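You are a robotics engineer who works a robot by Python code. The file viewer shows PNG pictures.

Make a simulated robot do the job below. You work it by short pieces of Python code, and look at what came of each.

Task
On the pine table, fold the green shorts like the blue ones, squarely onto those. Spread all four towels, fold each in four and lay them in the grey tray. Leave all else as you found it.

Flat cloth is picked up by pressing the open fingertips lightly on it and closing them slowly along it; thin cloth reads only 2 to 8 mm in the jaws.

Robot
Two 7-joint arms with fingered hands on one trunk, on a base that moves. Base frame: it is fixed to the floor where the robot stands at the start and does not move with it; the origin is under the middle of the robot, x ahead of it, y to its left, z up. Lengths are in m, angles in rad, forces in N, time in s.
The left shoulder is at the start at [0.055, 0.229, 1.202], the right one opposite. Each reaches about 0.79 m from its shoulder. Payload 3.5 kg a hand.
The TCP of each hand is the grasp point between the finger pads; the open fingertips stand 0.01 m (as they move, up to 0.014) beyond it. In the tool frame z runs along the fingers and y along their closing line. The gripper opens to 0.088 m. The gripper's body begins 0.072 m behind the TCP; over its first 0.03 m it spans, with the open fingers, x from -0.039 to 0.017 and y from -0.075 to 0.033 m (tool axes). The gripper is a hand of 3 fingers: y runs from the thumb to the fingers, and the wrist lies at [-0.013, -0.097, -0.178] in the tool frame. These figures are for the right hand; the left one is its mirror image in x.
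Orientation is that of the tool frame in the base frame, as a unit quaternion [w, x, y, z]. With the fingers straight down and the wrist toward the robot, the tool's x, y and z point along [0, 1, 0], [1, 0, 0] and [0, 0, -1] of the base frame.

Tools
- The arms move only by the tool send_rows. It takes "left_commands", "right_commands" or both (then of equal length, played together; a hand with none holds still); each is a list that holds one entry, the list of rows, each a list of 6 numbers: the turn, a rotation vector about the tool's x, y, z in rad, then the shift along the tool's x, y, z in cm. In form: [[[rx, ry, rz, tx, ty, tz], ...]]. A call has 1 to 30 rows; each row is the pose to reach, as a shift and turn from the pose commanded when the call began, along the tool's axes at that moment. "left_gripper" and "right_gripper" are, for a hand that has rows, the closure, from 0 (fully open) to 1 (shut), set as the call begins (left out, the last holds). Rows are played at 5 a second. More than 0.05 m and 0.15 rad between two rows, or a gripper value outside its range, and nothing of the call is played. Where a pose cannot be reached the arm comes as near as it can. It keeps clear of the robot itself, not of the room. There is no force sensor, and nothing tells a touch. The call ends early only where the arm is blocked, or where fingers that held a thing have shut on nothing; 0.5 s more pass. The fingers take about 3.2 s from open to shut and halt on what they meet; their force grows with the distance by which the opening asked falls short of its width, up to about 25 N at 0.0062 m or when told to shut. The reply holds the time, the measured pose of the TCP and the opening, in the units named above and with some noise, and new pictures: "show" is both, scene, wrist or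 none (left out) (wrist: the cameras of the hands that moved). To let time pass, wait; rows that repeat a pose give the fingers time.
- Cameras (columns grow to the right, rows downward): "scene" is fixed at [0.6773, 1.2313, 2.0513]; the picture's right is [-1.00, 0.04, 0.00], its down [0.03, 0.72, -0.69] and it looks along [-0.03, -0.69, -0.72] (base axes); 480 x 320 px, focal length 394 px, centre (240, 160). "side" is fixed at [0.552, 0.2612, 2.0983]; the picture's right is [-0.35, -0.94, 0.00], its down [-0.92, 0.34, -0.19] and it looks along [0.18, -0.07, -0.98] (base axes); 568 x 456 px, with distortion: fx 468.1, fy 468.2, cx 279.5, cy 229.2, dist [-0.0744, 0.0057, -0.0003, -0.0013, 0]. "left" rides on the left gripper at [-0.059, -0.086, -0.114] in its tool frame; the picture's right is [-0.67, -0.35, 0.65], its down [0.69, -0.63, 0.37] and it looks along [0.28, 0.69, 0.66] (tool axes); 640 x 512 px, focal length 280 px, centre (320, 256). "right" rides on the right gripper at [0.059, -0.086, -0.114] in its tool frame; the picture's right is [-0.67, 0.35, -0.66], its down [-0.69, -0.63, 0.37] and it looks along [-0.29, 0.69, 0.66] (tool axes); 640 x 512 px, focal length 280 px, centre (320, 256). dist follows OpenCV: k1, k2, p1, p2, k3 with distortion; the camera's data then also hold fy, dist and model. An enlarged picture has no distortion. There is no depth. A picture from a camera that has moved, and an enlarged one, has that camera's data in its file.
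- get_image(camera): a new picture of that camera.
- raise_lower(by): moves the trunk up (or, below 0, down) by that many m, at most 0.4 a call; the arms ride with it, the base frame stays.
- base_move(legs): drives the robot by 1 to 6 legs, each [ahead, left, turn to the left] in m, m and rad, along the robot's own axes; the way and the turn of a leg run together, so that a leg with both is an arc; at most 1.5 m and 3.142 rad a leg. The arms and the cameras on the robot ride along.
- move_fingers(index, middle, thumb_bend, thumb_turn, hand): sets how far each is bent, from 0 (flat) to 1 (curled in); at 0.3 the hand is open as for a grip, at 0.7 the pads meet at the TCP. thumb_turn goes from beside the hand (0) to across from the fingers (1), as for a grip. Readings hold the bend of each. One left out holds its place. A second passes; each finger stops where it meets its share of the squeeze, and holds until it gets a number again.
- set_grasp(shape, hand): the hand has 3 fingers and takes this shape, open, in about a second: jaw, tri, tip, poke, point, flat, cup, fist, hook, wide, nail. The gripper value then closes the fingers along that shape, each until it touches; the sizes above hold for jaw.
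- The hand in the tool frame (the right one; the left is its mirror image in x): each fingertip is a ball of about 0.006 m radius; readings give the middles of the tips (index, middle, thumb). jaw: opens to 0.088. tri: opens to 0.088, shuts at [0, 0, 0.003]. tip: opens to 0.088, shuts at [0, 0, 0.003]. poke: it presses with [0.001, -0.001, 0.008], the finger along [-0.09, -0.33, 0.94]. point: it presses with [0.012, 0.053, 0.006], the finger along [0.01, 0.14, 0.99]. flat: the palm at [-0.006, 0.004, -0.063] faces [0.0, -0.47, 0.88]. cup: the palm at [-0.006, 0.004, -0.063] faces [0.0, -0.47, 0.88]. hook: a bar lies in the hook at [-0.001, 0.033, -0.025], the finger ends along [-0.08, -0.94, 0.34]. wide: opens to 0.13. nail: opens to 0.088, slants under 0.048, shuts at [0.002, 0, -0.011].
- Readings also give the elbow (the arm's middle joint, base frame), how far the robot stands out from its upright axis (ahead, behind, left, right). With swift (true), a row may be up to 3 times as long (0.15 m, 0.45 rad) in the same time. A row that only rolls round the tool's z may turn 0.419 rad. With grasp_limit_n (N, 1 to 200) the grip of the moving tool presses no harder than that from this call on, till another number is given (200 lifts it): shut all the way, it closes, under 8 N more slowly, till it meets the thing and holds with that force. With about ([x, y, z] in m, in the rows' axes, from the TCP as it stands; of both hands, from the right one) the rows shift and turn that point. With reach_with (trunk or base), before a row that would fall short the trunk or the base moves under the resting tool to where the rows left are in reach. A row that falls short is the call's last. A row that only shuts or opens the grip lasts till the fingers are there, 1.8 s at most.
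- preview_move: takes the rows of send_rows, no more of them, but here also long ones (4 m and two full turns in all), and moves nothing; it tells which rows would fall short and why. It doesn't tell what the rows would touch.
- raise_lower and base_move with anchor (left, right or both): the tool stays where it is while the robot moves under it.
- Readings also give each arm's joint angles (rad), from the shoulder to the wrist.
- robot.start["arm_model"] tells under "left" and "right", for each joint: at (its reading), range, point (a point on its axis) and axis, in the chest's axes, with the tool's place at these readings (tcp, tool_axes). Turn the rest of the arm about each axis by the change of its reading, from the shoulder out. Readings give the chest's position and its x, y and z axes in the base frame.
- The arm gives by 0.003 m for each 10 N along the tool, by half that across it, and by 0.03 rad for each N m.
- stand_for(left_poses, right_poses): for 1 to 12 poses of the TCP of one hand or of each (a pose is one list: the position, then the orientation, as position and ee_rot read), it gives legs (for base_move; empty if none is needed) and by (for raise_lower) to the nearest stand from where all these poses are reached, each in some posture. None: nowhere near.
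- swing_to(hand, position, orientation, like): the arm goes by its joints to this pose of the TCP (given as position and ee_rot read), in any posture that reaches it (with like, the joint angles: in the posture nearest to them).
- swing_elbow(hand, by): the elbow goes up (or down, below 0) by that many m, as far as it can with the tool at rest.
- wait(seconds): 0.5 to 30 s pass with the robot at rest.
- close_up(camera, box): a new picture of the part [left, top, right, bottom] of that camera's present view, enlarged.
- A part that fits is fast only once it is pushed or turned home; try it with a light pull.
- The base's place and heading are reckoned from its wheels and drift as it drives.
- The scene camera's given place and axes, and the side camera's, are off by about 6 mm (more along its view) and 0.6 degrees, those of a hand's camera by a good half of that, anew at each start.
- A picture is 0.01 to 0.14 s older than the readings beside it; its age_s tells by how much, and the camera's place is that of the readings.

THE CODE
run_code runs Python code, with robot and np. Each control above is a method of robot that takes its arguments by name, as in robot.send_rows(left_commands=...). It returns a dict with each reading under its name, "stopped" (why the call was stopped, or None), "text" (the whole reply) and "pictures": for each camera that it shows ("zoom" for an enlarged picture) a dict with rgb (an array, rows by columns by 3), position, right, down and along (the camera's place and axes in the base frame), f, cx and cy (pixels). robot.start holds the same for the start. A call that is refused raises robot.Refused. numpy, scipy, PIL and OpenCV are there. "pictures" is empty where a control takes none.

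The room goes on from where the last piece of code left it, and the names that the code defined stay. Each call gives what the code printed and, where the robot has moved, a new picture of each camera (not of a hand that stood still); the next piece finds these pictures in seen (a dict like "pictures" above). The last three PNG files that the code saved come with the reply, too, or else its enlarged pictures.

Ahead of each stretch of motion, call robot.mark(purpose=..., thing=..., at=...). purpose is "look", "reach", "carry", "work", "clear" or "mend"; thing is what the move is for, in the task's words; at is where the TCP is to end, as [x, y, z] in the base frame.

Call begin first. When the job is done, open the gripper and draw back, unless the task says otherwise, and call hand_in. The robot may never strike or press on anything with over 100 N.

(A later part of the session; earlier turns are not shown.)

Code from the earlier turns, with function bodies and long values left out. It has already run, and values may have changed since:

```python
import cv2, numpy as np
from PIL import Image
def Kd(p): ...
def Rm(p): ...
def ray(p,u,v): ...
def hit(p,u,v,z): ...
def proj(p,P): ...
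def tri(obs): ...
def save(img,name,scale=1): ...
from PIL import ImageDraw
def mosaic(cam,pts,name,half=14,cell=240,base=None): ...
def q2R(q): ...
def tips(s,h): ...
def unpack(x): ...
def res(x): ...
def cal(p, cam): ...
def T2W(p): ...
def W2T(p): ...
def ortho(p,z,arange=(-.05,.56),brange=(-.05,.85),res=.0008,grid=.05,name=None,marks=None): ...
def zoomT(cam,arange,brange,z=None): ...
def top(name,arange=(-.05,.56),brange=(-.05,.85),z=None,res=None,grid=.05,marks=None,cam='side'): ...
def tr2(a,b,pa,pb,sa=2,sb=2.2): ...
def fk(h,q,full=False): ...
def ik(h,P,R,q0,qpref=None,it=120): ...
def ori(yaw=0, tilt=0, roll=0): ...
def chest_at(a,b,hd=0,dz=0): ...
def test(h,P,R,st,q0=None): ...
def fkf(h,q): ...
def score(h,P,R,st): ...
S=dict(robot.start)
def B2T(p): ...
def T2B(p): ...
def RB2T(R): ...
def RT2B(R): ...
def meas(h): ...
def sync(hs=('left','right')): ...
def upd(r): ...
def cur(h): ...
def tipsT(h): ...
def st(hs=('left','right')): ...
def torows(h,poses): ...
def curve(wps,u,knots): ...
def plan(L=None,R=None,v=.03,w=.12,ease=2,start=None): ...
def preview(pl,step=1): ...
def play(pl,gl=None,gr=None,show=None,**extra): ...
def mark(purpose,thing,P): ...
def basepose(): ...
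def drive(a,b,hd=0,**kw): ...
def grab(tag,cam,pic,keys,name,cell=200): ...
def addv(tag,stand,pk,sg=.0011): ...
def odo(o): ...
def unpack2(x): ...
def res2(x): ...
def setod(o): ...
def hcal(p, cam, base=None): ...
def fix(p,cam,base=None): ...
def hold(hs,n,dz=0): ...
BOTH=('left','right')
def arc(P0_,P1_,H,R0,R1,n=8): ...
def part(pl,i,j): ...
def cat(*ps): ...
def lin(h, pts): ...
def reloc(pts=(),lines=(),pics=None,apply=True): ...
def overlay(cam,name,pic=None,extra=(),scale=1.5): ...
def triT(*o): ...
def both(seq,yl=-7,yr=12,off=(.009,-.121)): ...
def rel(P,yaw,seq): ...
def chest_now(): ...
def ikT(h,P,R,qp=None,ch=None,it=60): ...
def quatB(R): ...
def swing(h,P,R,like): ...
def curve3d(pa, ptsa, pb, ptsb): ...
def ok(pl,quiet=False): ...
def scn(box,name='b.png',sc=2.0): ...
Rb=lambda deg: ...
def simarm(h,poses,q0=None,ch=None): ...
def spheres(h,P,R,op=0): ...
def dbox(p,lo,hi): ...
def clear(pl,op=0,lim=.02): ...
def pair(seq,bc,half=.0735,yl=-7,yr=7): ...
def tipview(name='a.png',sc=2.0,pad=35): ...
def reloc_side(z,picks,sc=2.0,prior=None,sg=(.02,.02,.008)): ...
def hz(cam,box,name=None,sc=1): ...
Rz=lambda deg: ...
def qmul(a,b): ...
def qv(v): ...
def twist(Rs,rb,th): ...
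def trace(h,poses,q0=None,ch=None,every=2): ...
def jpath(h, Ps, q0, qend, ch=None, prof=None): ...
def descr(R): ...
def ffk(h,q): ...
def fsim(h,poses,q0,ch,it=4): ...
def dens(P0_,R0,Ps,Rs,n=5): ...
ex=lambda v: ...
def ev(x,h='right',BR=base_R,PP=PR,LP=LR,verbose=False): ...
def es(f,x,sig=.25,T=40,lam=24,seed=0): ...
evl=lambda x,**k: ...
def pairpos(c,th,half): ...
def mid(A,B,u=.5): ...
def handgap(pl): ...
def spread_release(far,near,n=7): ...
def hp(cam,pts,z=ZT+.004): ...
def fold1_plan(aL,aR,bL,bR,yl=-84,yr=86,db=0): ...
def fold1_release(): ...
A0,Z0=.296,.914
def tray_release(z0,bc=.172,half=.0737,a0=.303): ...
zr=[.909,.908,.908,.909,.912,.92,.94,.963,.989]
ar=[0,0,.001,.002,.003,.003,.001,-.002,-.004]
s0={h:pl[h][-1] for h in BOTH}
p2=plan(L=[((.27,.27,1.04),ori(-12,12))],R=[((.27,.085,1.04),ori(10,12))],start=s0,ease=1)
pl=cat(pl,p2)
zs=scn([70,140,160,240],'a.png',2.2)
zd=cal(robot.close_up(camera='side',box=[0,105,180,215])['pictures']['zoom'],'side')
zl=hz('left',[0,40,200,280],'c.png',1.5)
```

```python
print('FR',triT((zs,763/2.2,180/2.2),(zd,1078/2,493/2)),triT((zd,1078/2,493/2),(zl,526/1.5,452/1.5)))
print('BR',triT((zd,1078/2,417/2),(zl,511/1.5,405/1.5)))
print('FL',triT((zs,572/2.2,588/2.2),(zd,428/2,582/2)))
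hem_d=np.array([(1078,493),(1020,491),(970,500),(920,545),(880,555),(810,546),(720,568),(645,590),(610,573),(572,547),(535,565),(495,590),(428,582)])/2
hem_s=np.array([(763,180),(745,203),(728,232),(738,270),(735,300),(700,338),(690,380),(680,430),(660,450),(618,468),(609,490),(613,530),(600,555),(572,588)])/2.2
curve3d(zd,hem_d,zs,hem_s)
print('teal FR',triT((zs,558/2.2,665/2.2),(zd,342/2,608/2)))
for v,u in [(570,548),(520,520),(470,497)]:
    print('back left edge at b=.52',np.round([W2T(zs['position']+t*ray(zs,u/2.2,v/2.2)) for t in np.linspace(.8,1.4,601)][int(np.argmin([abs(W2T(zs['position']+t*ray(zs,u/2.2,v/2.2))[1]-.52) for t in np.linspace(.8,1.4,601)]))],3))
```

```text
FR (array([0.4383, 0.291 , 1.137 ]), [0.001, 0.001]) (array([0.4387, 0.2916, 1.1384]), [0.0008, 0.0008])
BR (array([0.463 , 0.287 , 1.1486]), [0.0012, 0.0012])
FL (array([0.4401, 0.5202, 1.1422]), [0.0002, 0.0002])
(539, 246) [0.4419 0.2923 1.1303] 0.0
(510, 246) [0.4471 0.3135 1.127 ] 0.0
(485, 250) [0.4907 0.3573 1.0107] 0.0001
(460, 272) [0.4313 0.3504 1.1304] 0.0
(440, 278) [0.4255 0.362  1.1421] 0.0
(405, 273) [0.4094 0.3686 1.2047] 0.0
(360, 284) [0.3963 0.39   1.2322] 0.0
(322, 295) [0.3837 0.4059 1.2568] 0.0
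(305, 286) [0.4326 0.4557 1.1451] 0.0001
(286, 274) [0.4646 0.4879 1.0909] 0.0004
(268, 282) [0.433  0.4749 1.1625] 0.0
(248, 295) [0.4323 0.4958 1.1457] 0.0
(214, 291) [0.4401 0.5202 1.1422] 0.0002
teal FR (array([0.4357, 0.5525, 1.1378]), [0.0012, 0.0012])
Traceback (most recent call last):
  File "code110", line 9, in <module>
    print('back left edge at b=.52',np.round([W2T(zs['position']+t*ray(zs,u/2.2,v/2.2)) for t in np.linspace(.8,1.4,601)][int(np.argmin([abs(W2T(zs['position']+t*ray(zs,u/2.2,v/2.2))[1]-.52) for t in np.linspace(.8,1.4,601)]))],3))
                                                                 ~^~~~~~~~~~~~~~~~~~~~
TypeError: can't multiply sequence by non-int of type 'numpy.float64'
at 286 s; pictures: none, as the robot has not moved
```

```python
for u,v in hem_d: print(np.round(W2T(hit(zd,u,v,1.139)),3),end=' ')
print()
STO=(-.245,.381); b0=basepose(); dB=np.array([STO[0]-b0[0],STO[1]-b0[1],0]); chO=chest_at(*STO)
HR=ori(-32,0,80); GL2=Rb(-90)@ori(-68,42); print(descr(HR),descr(GL2))
gR=np.array([.441,.307,1.153]); gL=np.array([.436,.497,1.16])
s0={h:(cur(h)[0]+dB,cur(h)[1]) for h in BOTH}
pr=plan(R=[(gR-.06*HR[:,2],HR),(gR,HR),((.348,.315,1.173),Rb(22)@HR)],start=s0)
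trace('right',pr['right'],ch=chO,every=3)
pll=plan(L=[(gL-.07*GL2[:,2],GL2),(gL,GL2)],start=s0)
trace('left',pll['left'],ch=chO,every=3)
```

```text
[0.439 0.291 1.139] [0.443 0.311 1.139] [0.442 0.329 1.139] [0.428 0.348 1.139] [0.427 0.363 1.139] [0.434 0.387 1.139] [0.431 0.419 1.139] [0.427 0.446 1.139] [0.435 0.458 1.139] [0.447 0.47  1.139] [0.442 0.484 1.139] [0.435 0.498 1.139] [0.441 0.522 1.139] 
('z', array([ 0.52,  0.84, -0.17]), 'y', array([ 0.85, -0.53,  0.  ])) ('z', array([ 0.74, -0.62,  0.25]), 'y', array([-0.67, -0.69,  0.28]))
0 [0.315 0.296 1.047] [ 2.15  0.94 -2.03  1.93  1.15 -0.91  1.97] el [0.06 0.04 1.34] wr [0.19 0.26 1.2 ] 0.0
3 [0.324 0.276 1.097] [ 2.13  1.13 -1.95  1.97  1.08 -0.78  2.08] el [ 0.03 -0.01  1.33] wr [0.19 0.21 1.23] 0.0
6 [0.343 0.263 1.134] [ 2.02  1.25 -1.82  1.95  0.93 -0.66  2.32] el [ 0.02 -0.04  1.31] wr [0.2  0.17 1.24] 0.0
9 [0.371 0.258 1.155] [ 1.8   1.27 -1.61  1.9   0.68 -0.62  2.69] el [ 0.02 -0.06  1.27] wr [0.21 0.15 1.22] 0.0
12 [0.402 0.257 1.163] [ 1.45  1.17 -1.23  1.82  0.48 -0.68  2.97] el [ 0.04 -0.06  1.2 ] wr [0.23 0.16 1.19] 0.001
15 [0.44  0.308 1.153] [ 1.41  0.93 -1.14  1.62  0.49 -0.74  2.95] el [ 0.08 -0.01  1.17] wr [0.26 0.21 1.18] 0.0
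18 [0.366 0.315 1.169] [ 1.62  1.09 -1.23  1.87  1.09 -1.01  2.96] el [ 0.06 -0.03  1.23] wr [0.21 0.22 1.25] 0.0
19 [0.348 0.315 1.173] [ 1.63  1.12 -1.22  1.93  1.17 -1.06  2.97] el [ 0.06 -0.04  1.24] wr [0.19 0.22 1.26] 0.002
0 [0.315 0.487 1.041] [ 1.19  0.86 -0.81  1.96  1.18 -1.64  1.46] el [0.07 0.78 1.11] wr [0.18 0.53 1.19] 0.0
3 [0.317 0.507 1.053] [ 1.06  0.97 -0.78  2.09  0.88 -1.37  1.24] el [0.04 0.81 1.1 ] wr [0.16 0.56 1.17] 0.0
6 [0.322 0.523 1.067] [ 0.92  1.07 -0.75  2.14  0.51 -0.97  1.01] el [0.01 0.84 1.09] wr [0.15 0.6  1.14] 0.0
9 [0.33  0.533 1.083] [ 0.79  1.1  -0.68  2.08  0.09 -0.52  0.86] el [-0.02  0.86  1.08] wr [0.16 0.63 1.11] 0.0
12 [0.343 0.538 1.101] [ 0.67  1.   -0.51  1.91 -0.32 -0.02  0.67] el [-0.03  0.85  1.04] wr [0.19 0.67 1.09] 0.0
15 [0.359 0.54  1.119] [ 0.68  0.83 -0.36  1.65 -0.56  0.55  0.32] el [-0.02  0.81  1.01] wr [0.24 0.7  1.08] 0.0
18 [0.379 0.54  1.138] [ 0.85  0.74 -0.35  1.29 -0.7   1.11 -0.11] el [0.03 0.78 1.03] wr [0.3  0.72 1.08] 0.0
21 [0.428 0.504 1.157] [ 1.1   0.61 -0.42  0.93 -0.76  1.29 -0.26] el [0.08 0.73 1.06] wr [0.36 0.69 1.1 ] 0.0
22 [0.436 0.497 1.16 ] [ 1.14  0.59 -0.43  0.87 -0.77  1.31 -0.28] el [0.09 0.72 1.07] wr [0.37 0.68 1.1 ] 0.0
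at 286 s; pictures: none, as the robot has not moved
```

```python
mark('reach','orange towel',(.315,.39,1.04))
drive(*STO); st()
z=tipview('a.png',pad=30)
def jline(h,q1,n=14):
    c,A=chest_now(); q0=np.array(S[h+'_joint angles']); o=[]
    for u in np.linspace(0,1,n):
        p,R,pts,_=ffk(h,q0+(q1-q0)*u); o.append((c+A@p,A@R))
    return o
QH=np.array([1.06,.47,-.24,1.90,1.14,-1.84,2.57])
q1,e,el,wr=ikT('right',gR-.065*HR[:,2],HR,qp=QH); print(np.round(q1,2),e,el)
o=jline('right',q1); print(np.round([p for p,_ in o],3)); clear({'right':o},op=.017,lim=.04)
print(handgap({'right':o,'left':[cur('left')]*len(o)}))
```

```text
base [-0.2496  0.3861 -0.0014]
left T [0.3145 0.4857 1.0402] err [0. 0. 0.] [0. 0. 0.] open 0.039 bend [0.52, 0.52, 0.53, 1.0] 
    q [1.208, 0.852, -0.817, 1.944, 1.218, -1.67, 1.496] elbow [0.07 0.78 1.12] tipz [1.0428 1.0419 1.0314]
right T [0.3143 0.3007 1.0414] err [0. 0. 0.] [0. 0. 0.] open 0.0392 bend [0.52, 0.52, 0.53, 1.0] 
    q [2.159, 0.909, -2.037, 1.932, 1.157, -0.93, 1.967] elbow [0.06 0.05 1.34] tipz [1.0436 1.0428 1.0326]
t 288.1 chest [-0.2377  0.3839  1.1709]
[ 0.88  0.56 -0.2   1.77  0.76 -1.06  2.06] 1.7028728098638504e-16 [0.0408 0.0267 1.0088]
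[[0.312 0.3   1.043]
 [0.304 0.342 1.042]
 [0.296 0.379 1.046]
 [0.289 0.412 1.055]
 [0.284 0.437 1.069]
 [0.283 0.456 1.086]
 [0.287 0.465 1.107]
 [0.295 0.465 1.128]
 [0.309 0.455 1.147]
 [0.326 0.435 1.164]
 [0.347 0.404 1.175]
 [0.369 0.363 1.18 ]
 [0.39  0.312 1.177]
 [0.407 0.253 1.164]]
right {'orange': (0.002, 12, 4)}
-0.006
at 288 s; pictures: scene, right, left, side, a.png
```

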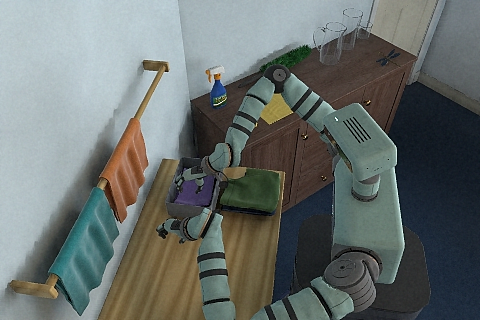

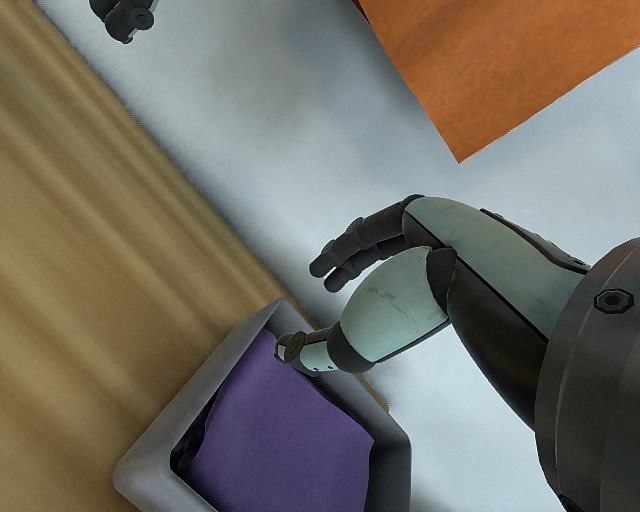

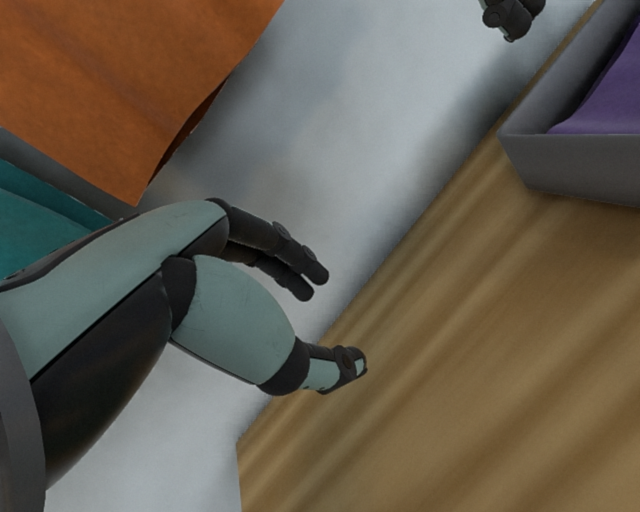

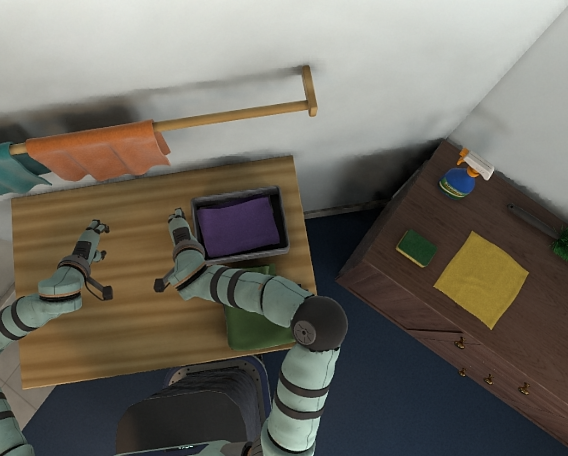

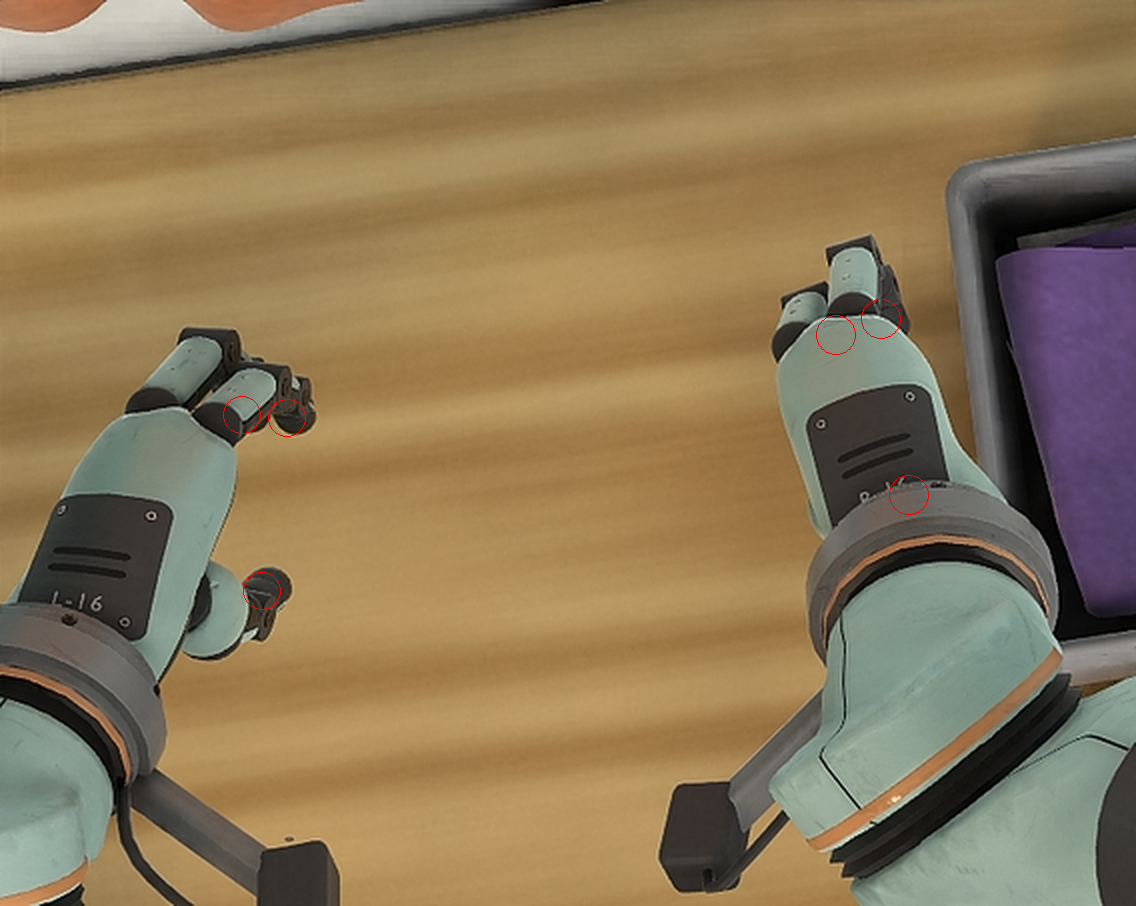

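```python
reloc_side(z,{('left',2):(269,586),('left',0):(297,415),('right',1):(890,318)})
pr_=hcal(seen['right'],'right'); pl_=hcal(seen['left'],'left')
print('FR via right cam',triT((pr_,460,163),(zd,1078/2,493/2)),triT((pr_,460,163),(zs,763/2.2,180/2.2)))
print('FL via left cam',triT((pl_,136,207),(zd,428/2,582/2)),triT((pl_,136,207),(zs,572/2.2,588/2.2)))
mark('reach','orange towel',cur('right')[0])
r=upd(robot.swing_elbow(hand='right',by=-.26)); sync(['right']); st(['right'])
pr=plan(R=[(gR-.06*HR[:,2],HR),(gR,HR),((.348,.315,1.173),Rb(22)@HR)])
trace('right',pr['right'],every=3)
```

```text
odo [ 0.0005 -0.0131 -0.0224] -> [ 0.0008 -0.0151 -0.0255] [ 0.3  0.3 -0.3 -0.1  0.  -0.2  0.  -0.1 -0.4]
FR via right cam (array([0.4395, 0.2928, 1.1379]), [0.0019, 0.0019]) (array([0.4362, 0.2944, 1.1389]), [0.0011, 0.0011])
FL via left cam (array([0.4401, 0.5211, 1.1423]), [0.0008, 0.0008]) (array([0.4394, 0.5213, 1.1428]), [0.0006, 0.0006])
right T [0.3145 0.2963 1.0413] err [0. 0. 0.] [0. 0. 0.] open 0.0392 bend [0.52, 0.52, 0.53, 1.0] 
    q [1.126, 0.672, -0.668, 1.916, 1.18, -1.883, 1.508] elbow [0.07 0.02 1.08] tipz [1.0434 1.0426 1.0326]
t 289.8 chest [-0.2374  0.3823  1.1711]
0 [0.315 0.293 1.049] [ 1.12  0.68 -0.65  1.91  1.18 -1.86  1.51] el [0.08 0.02 1.07] wr [0.19 0.25 1.2 ] 0.0
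3 [0.323 0.274 1.098] [ 1.07  0.74 -0.47  1.94  1.22 -1.74  1.6 ] el [ 0.06 -0.    1.07] wr [0.19 0.21 1.23] 0.0
6 [0.343 0.263 1.135] [ 1.    0.72 -0.32  1.92  1.16 -1.57  1.7 ] el [ 0.05 -0.    1.06] wr [0.19 0.17 1.24] 0.0
9 [0.371 0.258 1.155] [ 0.93  0.63 -0.21  1.86  1.02 -1.38  1.81] el [0.05 0.01 1.03] wr [0.21 0.15 1.22] 0.0
12 [0.402 0.257 1.163] [ 0.88  0.48 -0.13  1.78  0.8  -1.17  1.93] el [0.04 0.05 1.  ] wr [0.23 0.16 1.19] 0.0
15 [0.44  0.308 1.153] [ 0.97  0.32 -0.18  1.58  0.63 -1.07  1.97] el [0.06 0.1  1.01] wr [0.26 0.21 1.18] 0.0
18 [0.366 0.315 1.169] [ 1.02  0.28 -0.1   1.84  0.98 -1.82  2.37] el [0.07 0.11 1.01] wr [0.21 0.22 1.25] 0.0
19 [0.348 0.315 1.173] [ 1.03  0.27 -0.09  1.89  1.05 -1.96  2.46] el [0.07 0.11 1.02] wr [0.19 0.22 1.26] 0.0
at 290 s; pictures: scene, side
```

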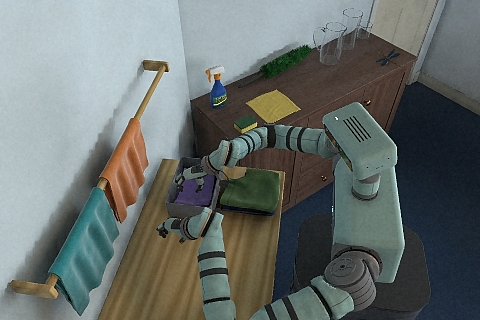

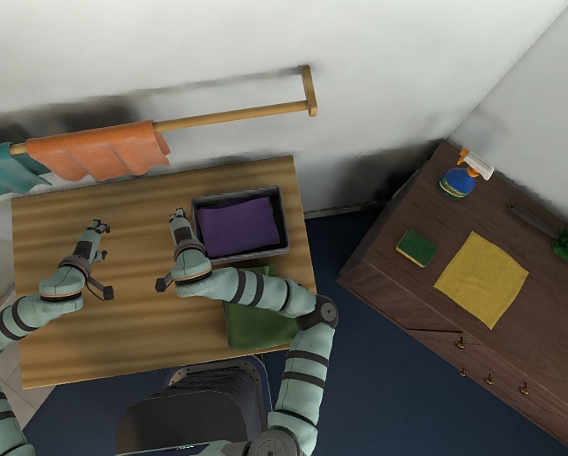

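```python
chN=chest_now(); P0r,R0r=cur('right'); pre=gR-.06*HR[:,2]
def ev2(x,verbose=False):
    Rm_=ex(x[:3])@mid(R0r,HR); Pm=(P0r+pre)/2+[-.01,-.02,.015]+.05*x[3:6]
    a=dens(P0r,R0r,[Pm,pre,gR,(.348,.315,1.173)],[Rm_,HR,HR,Rb(22)@HR]); Q,E,EL=fsim('right',a,S['right_joint angles'],chN)
    c=100*max(0,1.045-EL[:,2].min())**2+.15*(x**2).sum()
    if verbose: print(np.round(x,2),EL[:,2].min(),np.round(Q[-1],2),np.round(EL[-1],2)); return Pm,Rm_
    return c
ev2(np.zeros(6),True); _,x2=es(ev2,np.zeros(6),T=10); Pm,Rm_=ev2(x2,True); print(Pm,descr(Rm_))
preL=gL-.085*GL2[:,2]
pl=plan(R=[(Pm,Rm_),(pre,HR)],L=[((cur('left')[0]+preL)/2+[-.02,.012,0],mid(cur('left')[1],GL2)),(preL,GL2)],w=.135)
print(len(pl['left'])); simarm('right',pl['right']); simarm('left',pl['left']); clear(pl,op=.017,lim=.03); print(handgap(pl),ok(pl))
```

```text
[0. 0. 0. 0. 0. 0.] 0.9936729091952347 [ 1.03  0.27 -0.09  1.89  1.05 -1.96  2.46] [0.07 0.11 1.02]
[-0.08 -0.09 -0.62 -0.06  0.06  0.01] 1.0325784910697127 [ 1.09  0.58 -0.34  1.9   1.15 -1.73  2.64] [0.08 0.04 1.06]
[0.3492 0.2595 1.1177] ('z', array([ 0.66,  0.23, -0.71]), 'y', array([ 0.62, -0.7 ,  0.35]))
18
right sim q [ 0.92  0.66 -0.33  1.76  0.73 -0.99  2.19] elbow [0.04 0.01 1.03] min elbow z 1.03 limit margin 0.51 err 0.0
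left sim q [ 0.85  0.74 -0.32  1.24 -0.74  1.24 -0.2 ] elbow [0.03 0.78 1.03] min elbow z 1.01 limit margin 0.37 err 0.0
left {'teal': (0.02, 17, 0)}
right {}
0.075 True
at 290 s; pictures: scene, side
```

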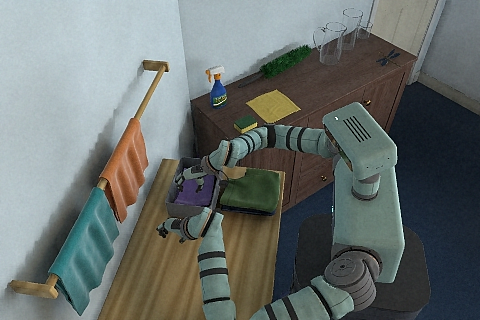

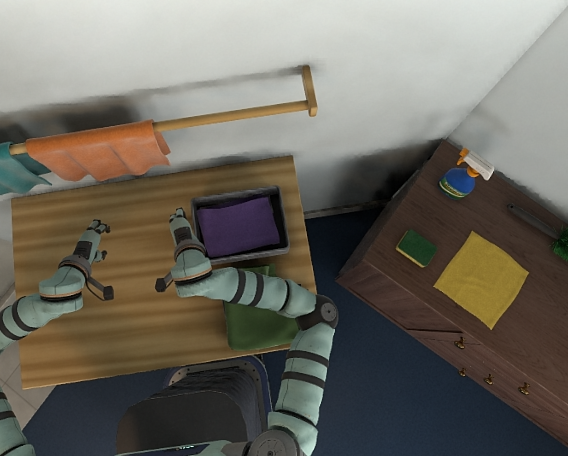

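```python
mark('reach','orange towel',pre)
r=play(pl,gr=.7,gl=.55); st()
z=tipview('a.png',pad=30)
def dotsimg(cam,Ps,name,box=None,sc=1.6):
    p=hz(cam,box) if box else hcal(robot.get_image(camera=cam)['pictures'][cam],cam)
    im=Image.fromarray(p['rgb']).resize((int(p['rgb'].shape[1]*sc),int(p['rgb'].shape[0]*sc)),Image.LANCZOS); d=ImageDraw.Draw(im)
    for u,v in proj(p,T2W(np.array(Ps)))*sc: d.ellipse([u-4,v-4,u+4,v+4],outline=(0,255,255))
    im.save(name); return p
OC=[(.4385,.2913,1.138),(.463,.287,1.1486),(.440,.520,1.142)]
pr_=dotsimg('right',OC,'b.png'); pl_=dotsimg('left',OC,'c.png')
```

```text
left T [0.3738 0.5494 1.1385] err [ 1.  -0.4 -0.2] [0.002 0.002 0.005] open 0.0389 bend [0.52, 0.52, 0.53, 1.0] 
    q [0.857, 0.77, -0.353, 1.267, -0.696, 1.211, -0.201] elbow [0.02 0.79 1.03] tipz [1.142  1.1552 1.1325]
right T [0.4099 0.2582 1.1628] err [ 0.2  1.3 -0.6] [-0.007 -0.004 -0.004] open 0.0255 bend [0.58, 0.58, 0.59, 1.0] 
    q [0.913, 0.642, -0.309, 1.777, 0.723, -1.014, 2.178] elbow [0.04 0.01 1.03] tipz [1.1677 1.1529 1.162 ]
t 294.6 chest [-0.2373  0.3823  1.1705]
at 295 s; pictures: scene, right, left, side, a.png, b.png, c.png
```

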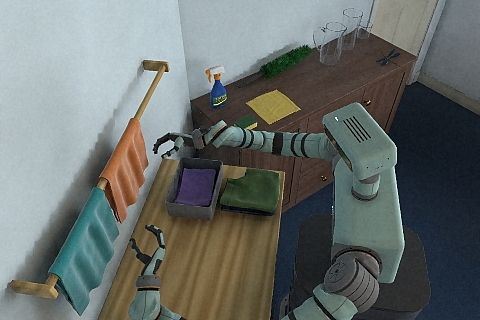

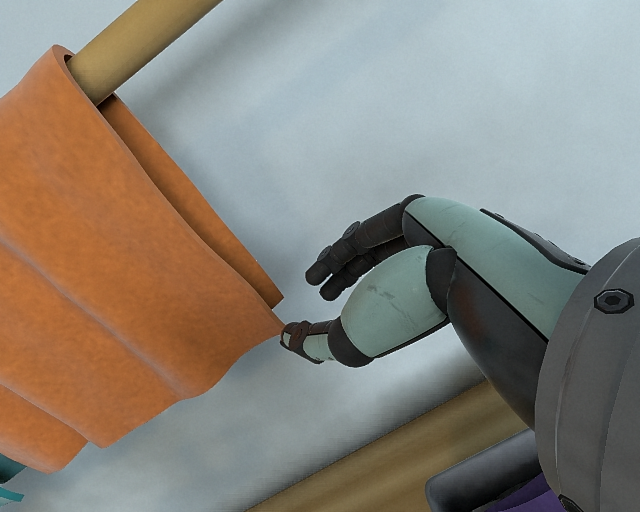

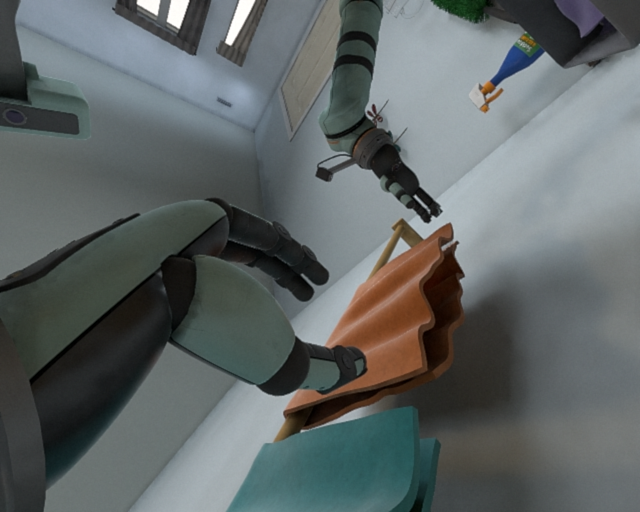

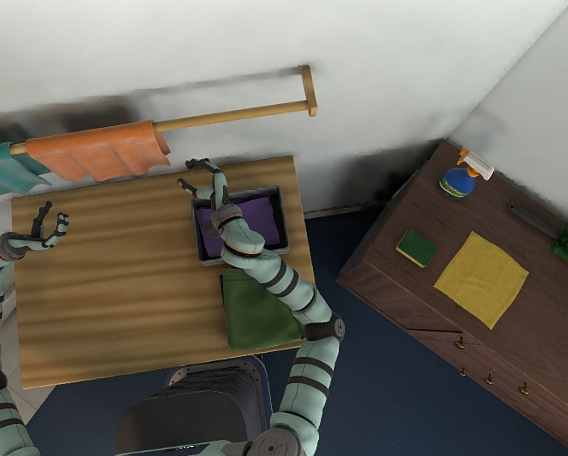

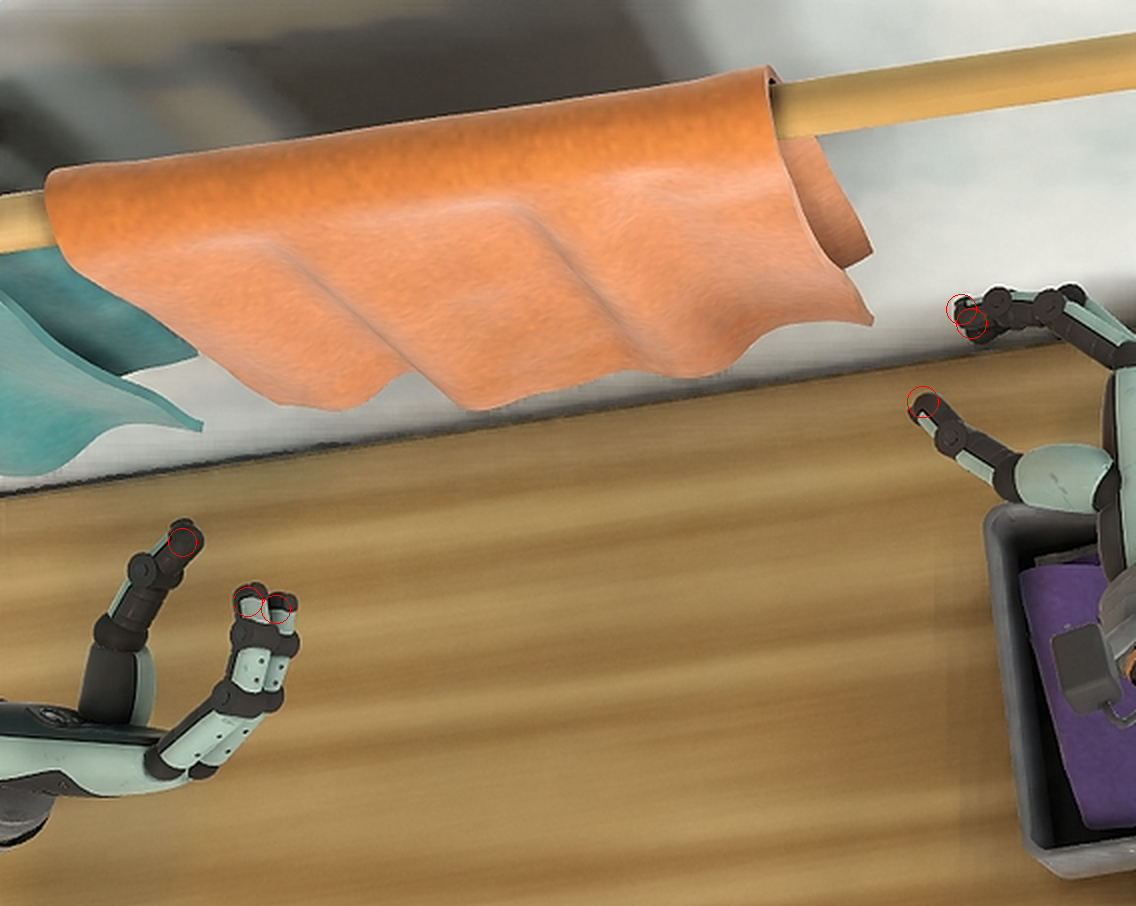

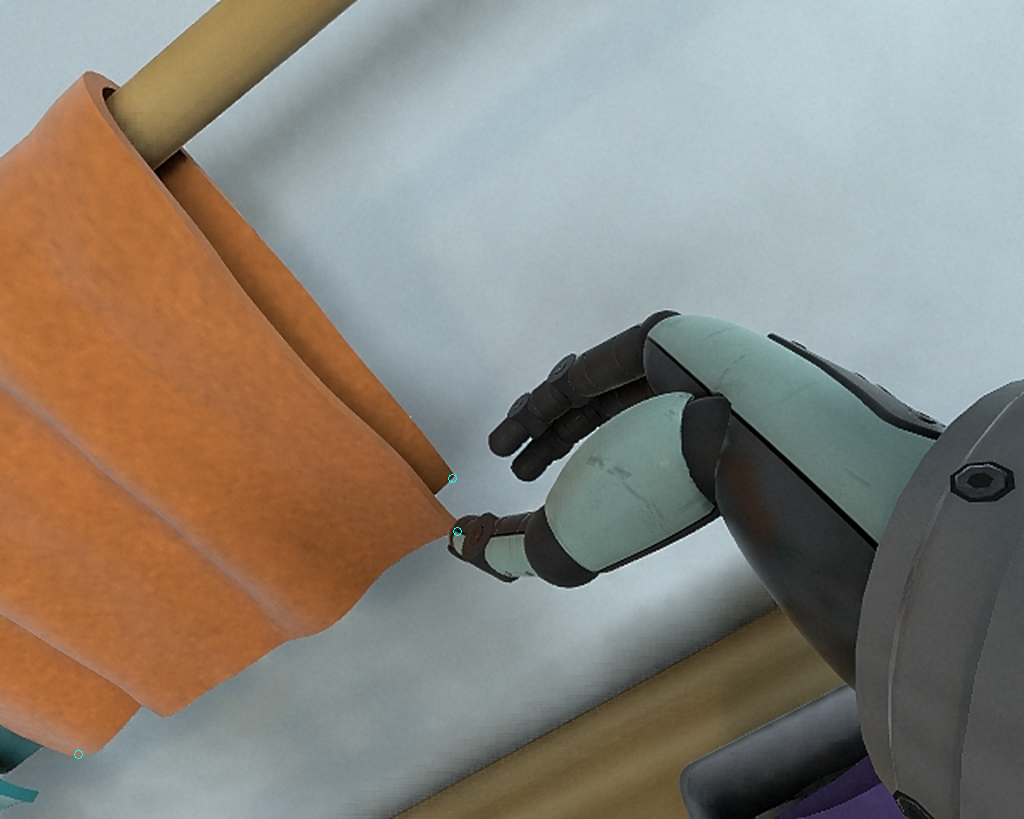

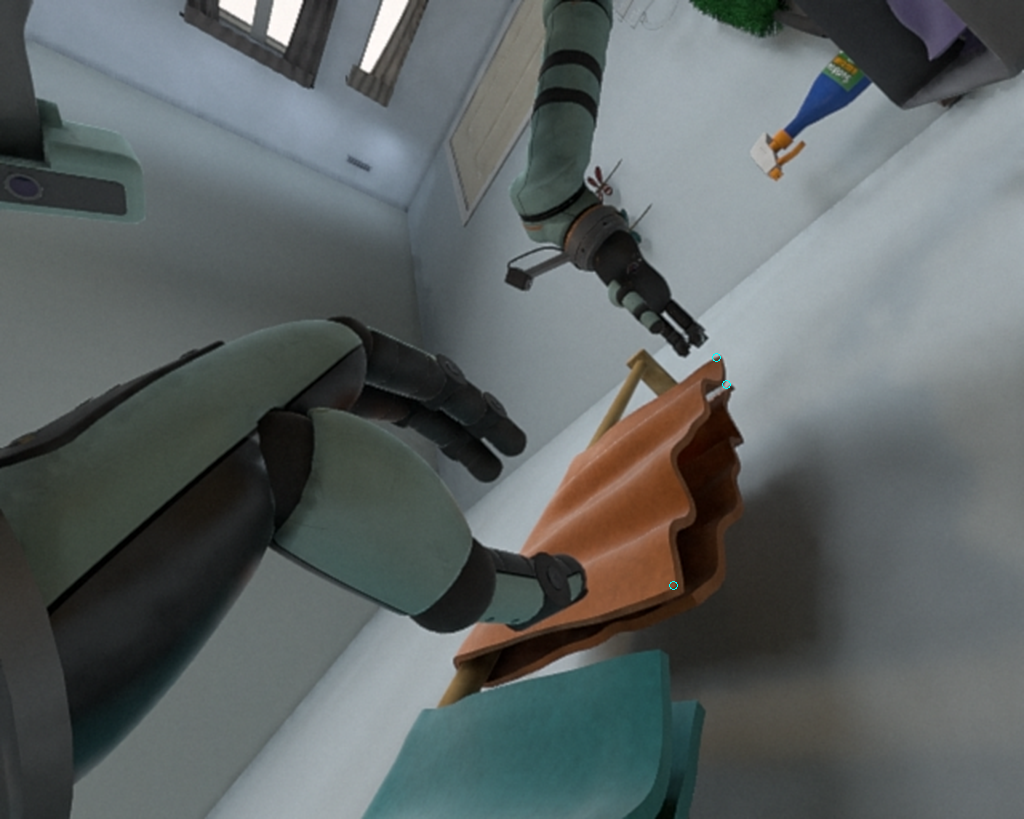

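```python
mark('reach','orange towel',gR)
gR=np.array([.4415,.308,1.154])
pl=plan(R=[(gR-.02*HR[:,2],HR),(gR,HR)],v=.016); print(len(pl['right']))
r=play(pl); st(['right'])
z=tipview('a.png',pad=30); p=hz('right',[200,200,440,400],'b.png',1.4)
```

```text
6
right T [0.441  0.3096 1.1537] err [-0.5  1.6 -0.3] [-0.007 -0.004 -0.004] open 0.0255 bend [0.58, 0.58, 0.59, 1.0] 
    q [1.007, 0.49, -0.365, 1.604, 0.59, -0.965, 2.168] elbow [0.07 0.06 1.03] tipz [1.1586 1.1438 1.1529]
t 296.5 chest [-0.2372  0.3825  1.1706]
at 297 s; pictures: scene, right, side, a.png, b.png
```

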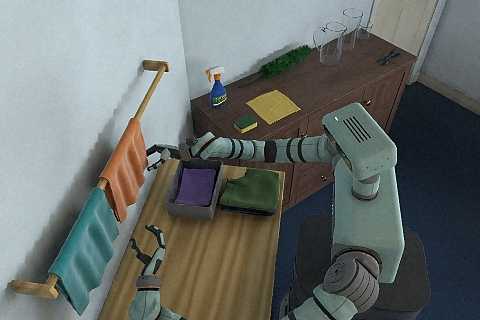

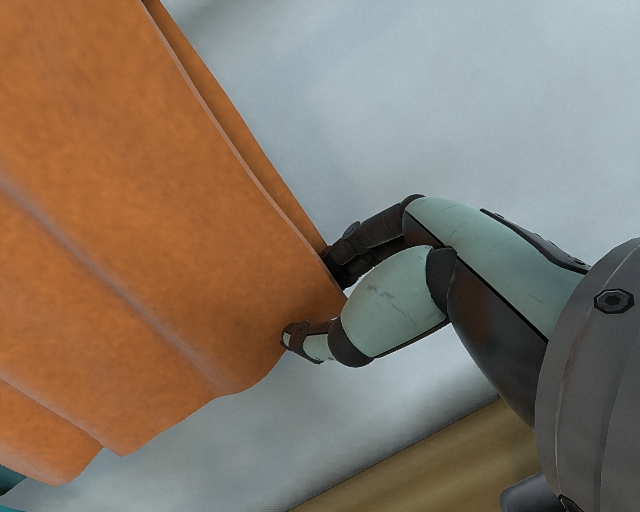

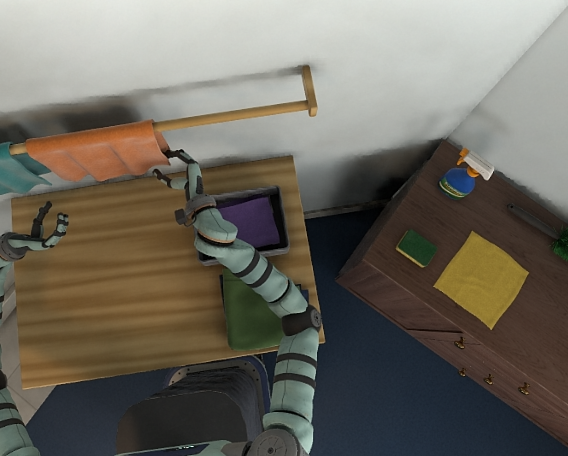

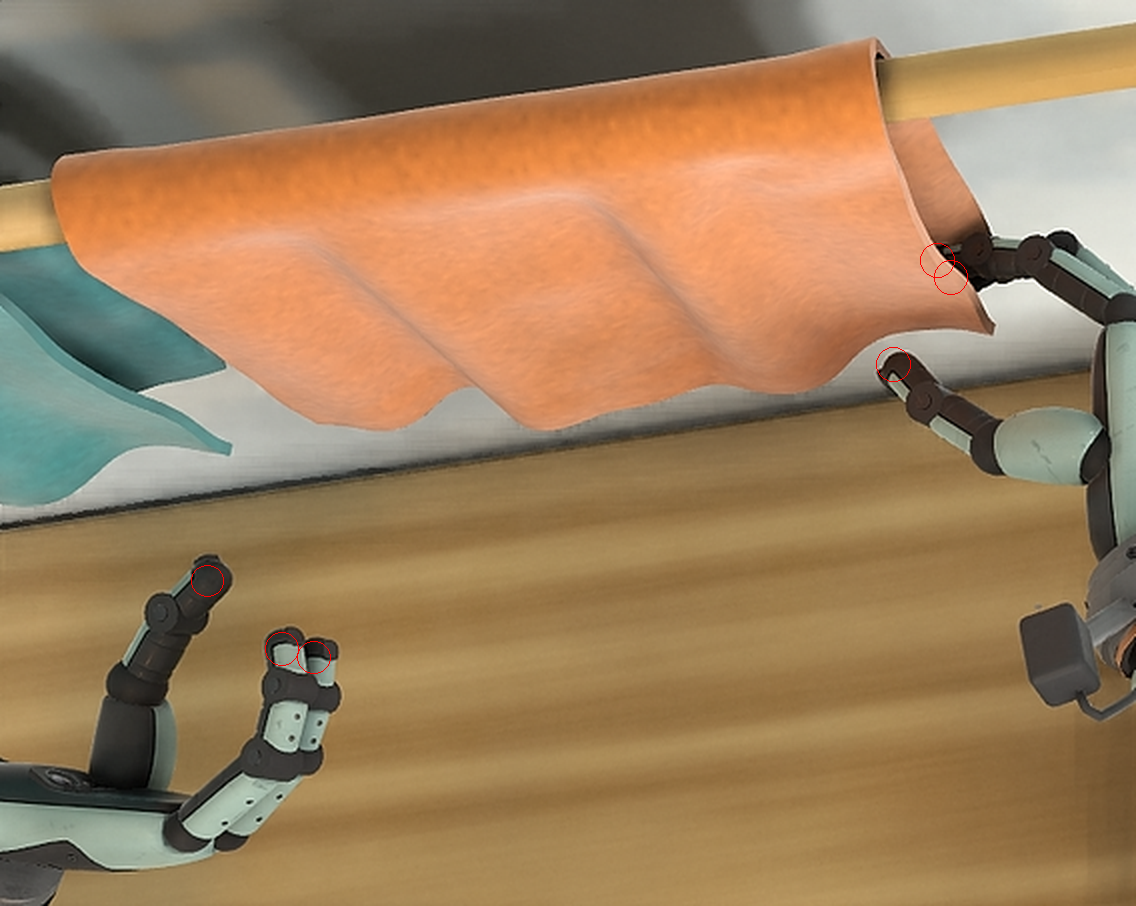

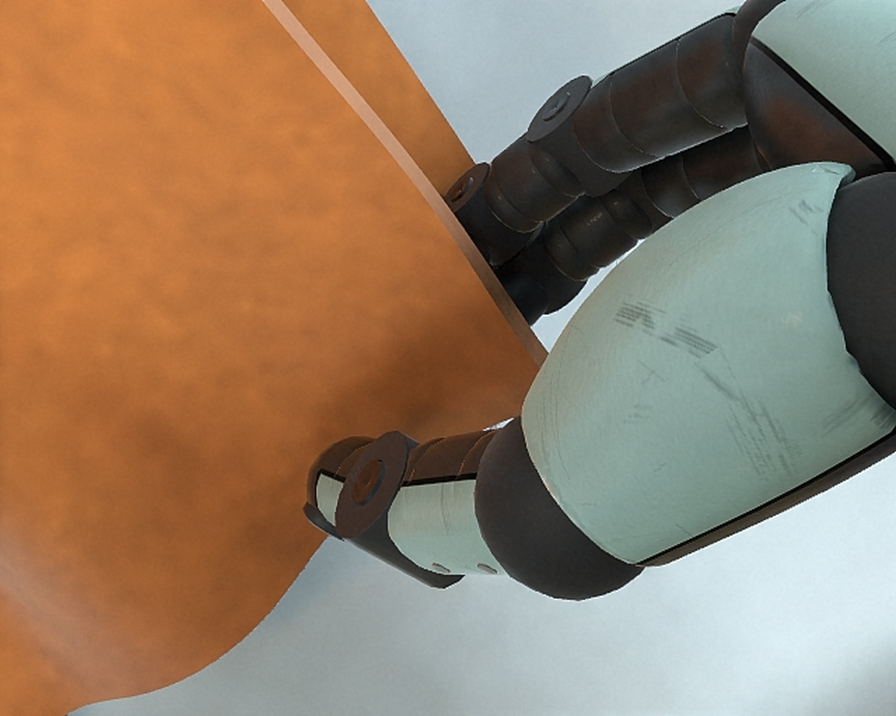

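```python
r=play(hold(['right'],5),gr=1,grasp_limit_n=10); st(['right'])
mark('work','orange towel (take off the rail)',(.365,.313,1.168))
pl=plan(R=[((.40,.310,1.157),Rb(10)@HR),((.365,.313,1.168),Rb(18)@HR)],v=.02); simarm('right',pl['right'])
r=play(pl); st(['right'])
zl=hz('left',[380,290,500,420],'c.png',1.6)
zs=scn([80,165,150,235],'a.png',2.2)
zd=cal(robot.close_up(camera='side',box=[10,130,110,210])['pictures']['zoom'],'side'); save(zd['rgb'],'b.png',2)
```

```text
right T [0.441  0.3095 1.1537] err [-0.5  1.5 -0.3] [-0.007 -0.004 -0.004] open 0.0 bend [0.67, 0.7, 0.32, 1.0] 
    q [1.007, 0.49, -0.365, 1.604, 0.59, -0.965, 2.168] elbow [0.07 0.06 1.03] tipz [1.1536 1.143  1.1517]
t 299.1 chest [-0.2372  0.3825  1.1706]
right sim q [ 1.05  0.53 -0.31  1.86  1.03 -1.63  2.5 ] elbow [0.07 0.05 1.04] min elbow z 1.03 limit margin 0.5 err 0.0
right T [0.3643 0.3141 1.1673] err [-0.7  1.1 -0.7] [ 0.002 -0.006  0.003] open 0.0 bend [0.67, 0.7, 0.32, 1.0] 
    q [1.044, 0.543, -0.318, 1.874, 1.026, -1.613, 2.513] elbow [0.07 0.05 1.05] tipz [1.1655 1.1562 1.1666]
t 300.7 chest [-0.2377  0.3825  1.1713]
at 301 s; pictures: scene, right, side, c.png, a.png, b.png
```

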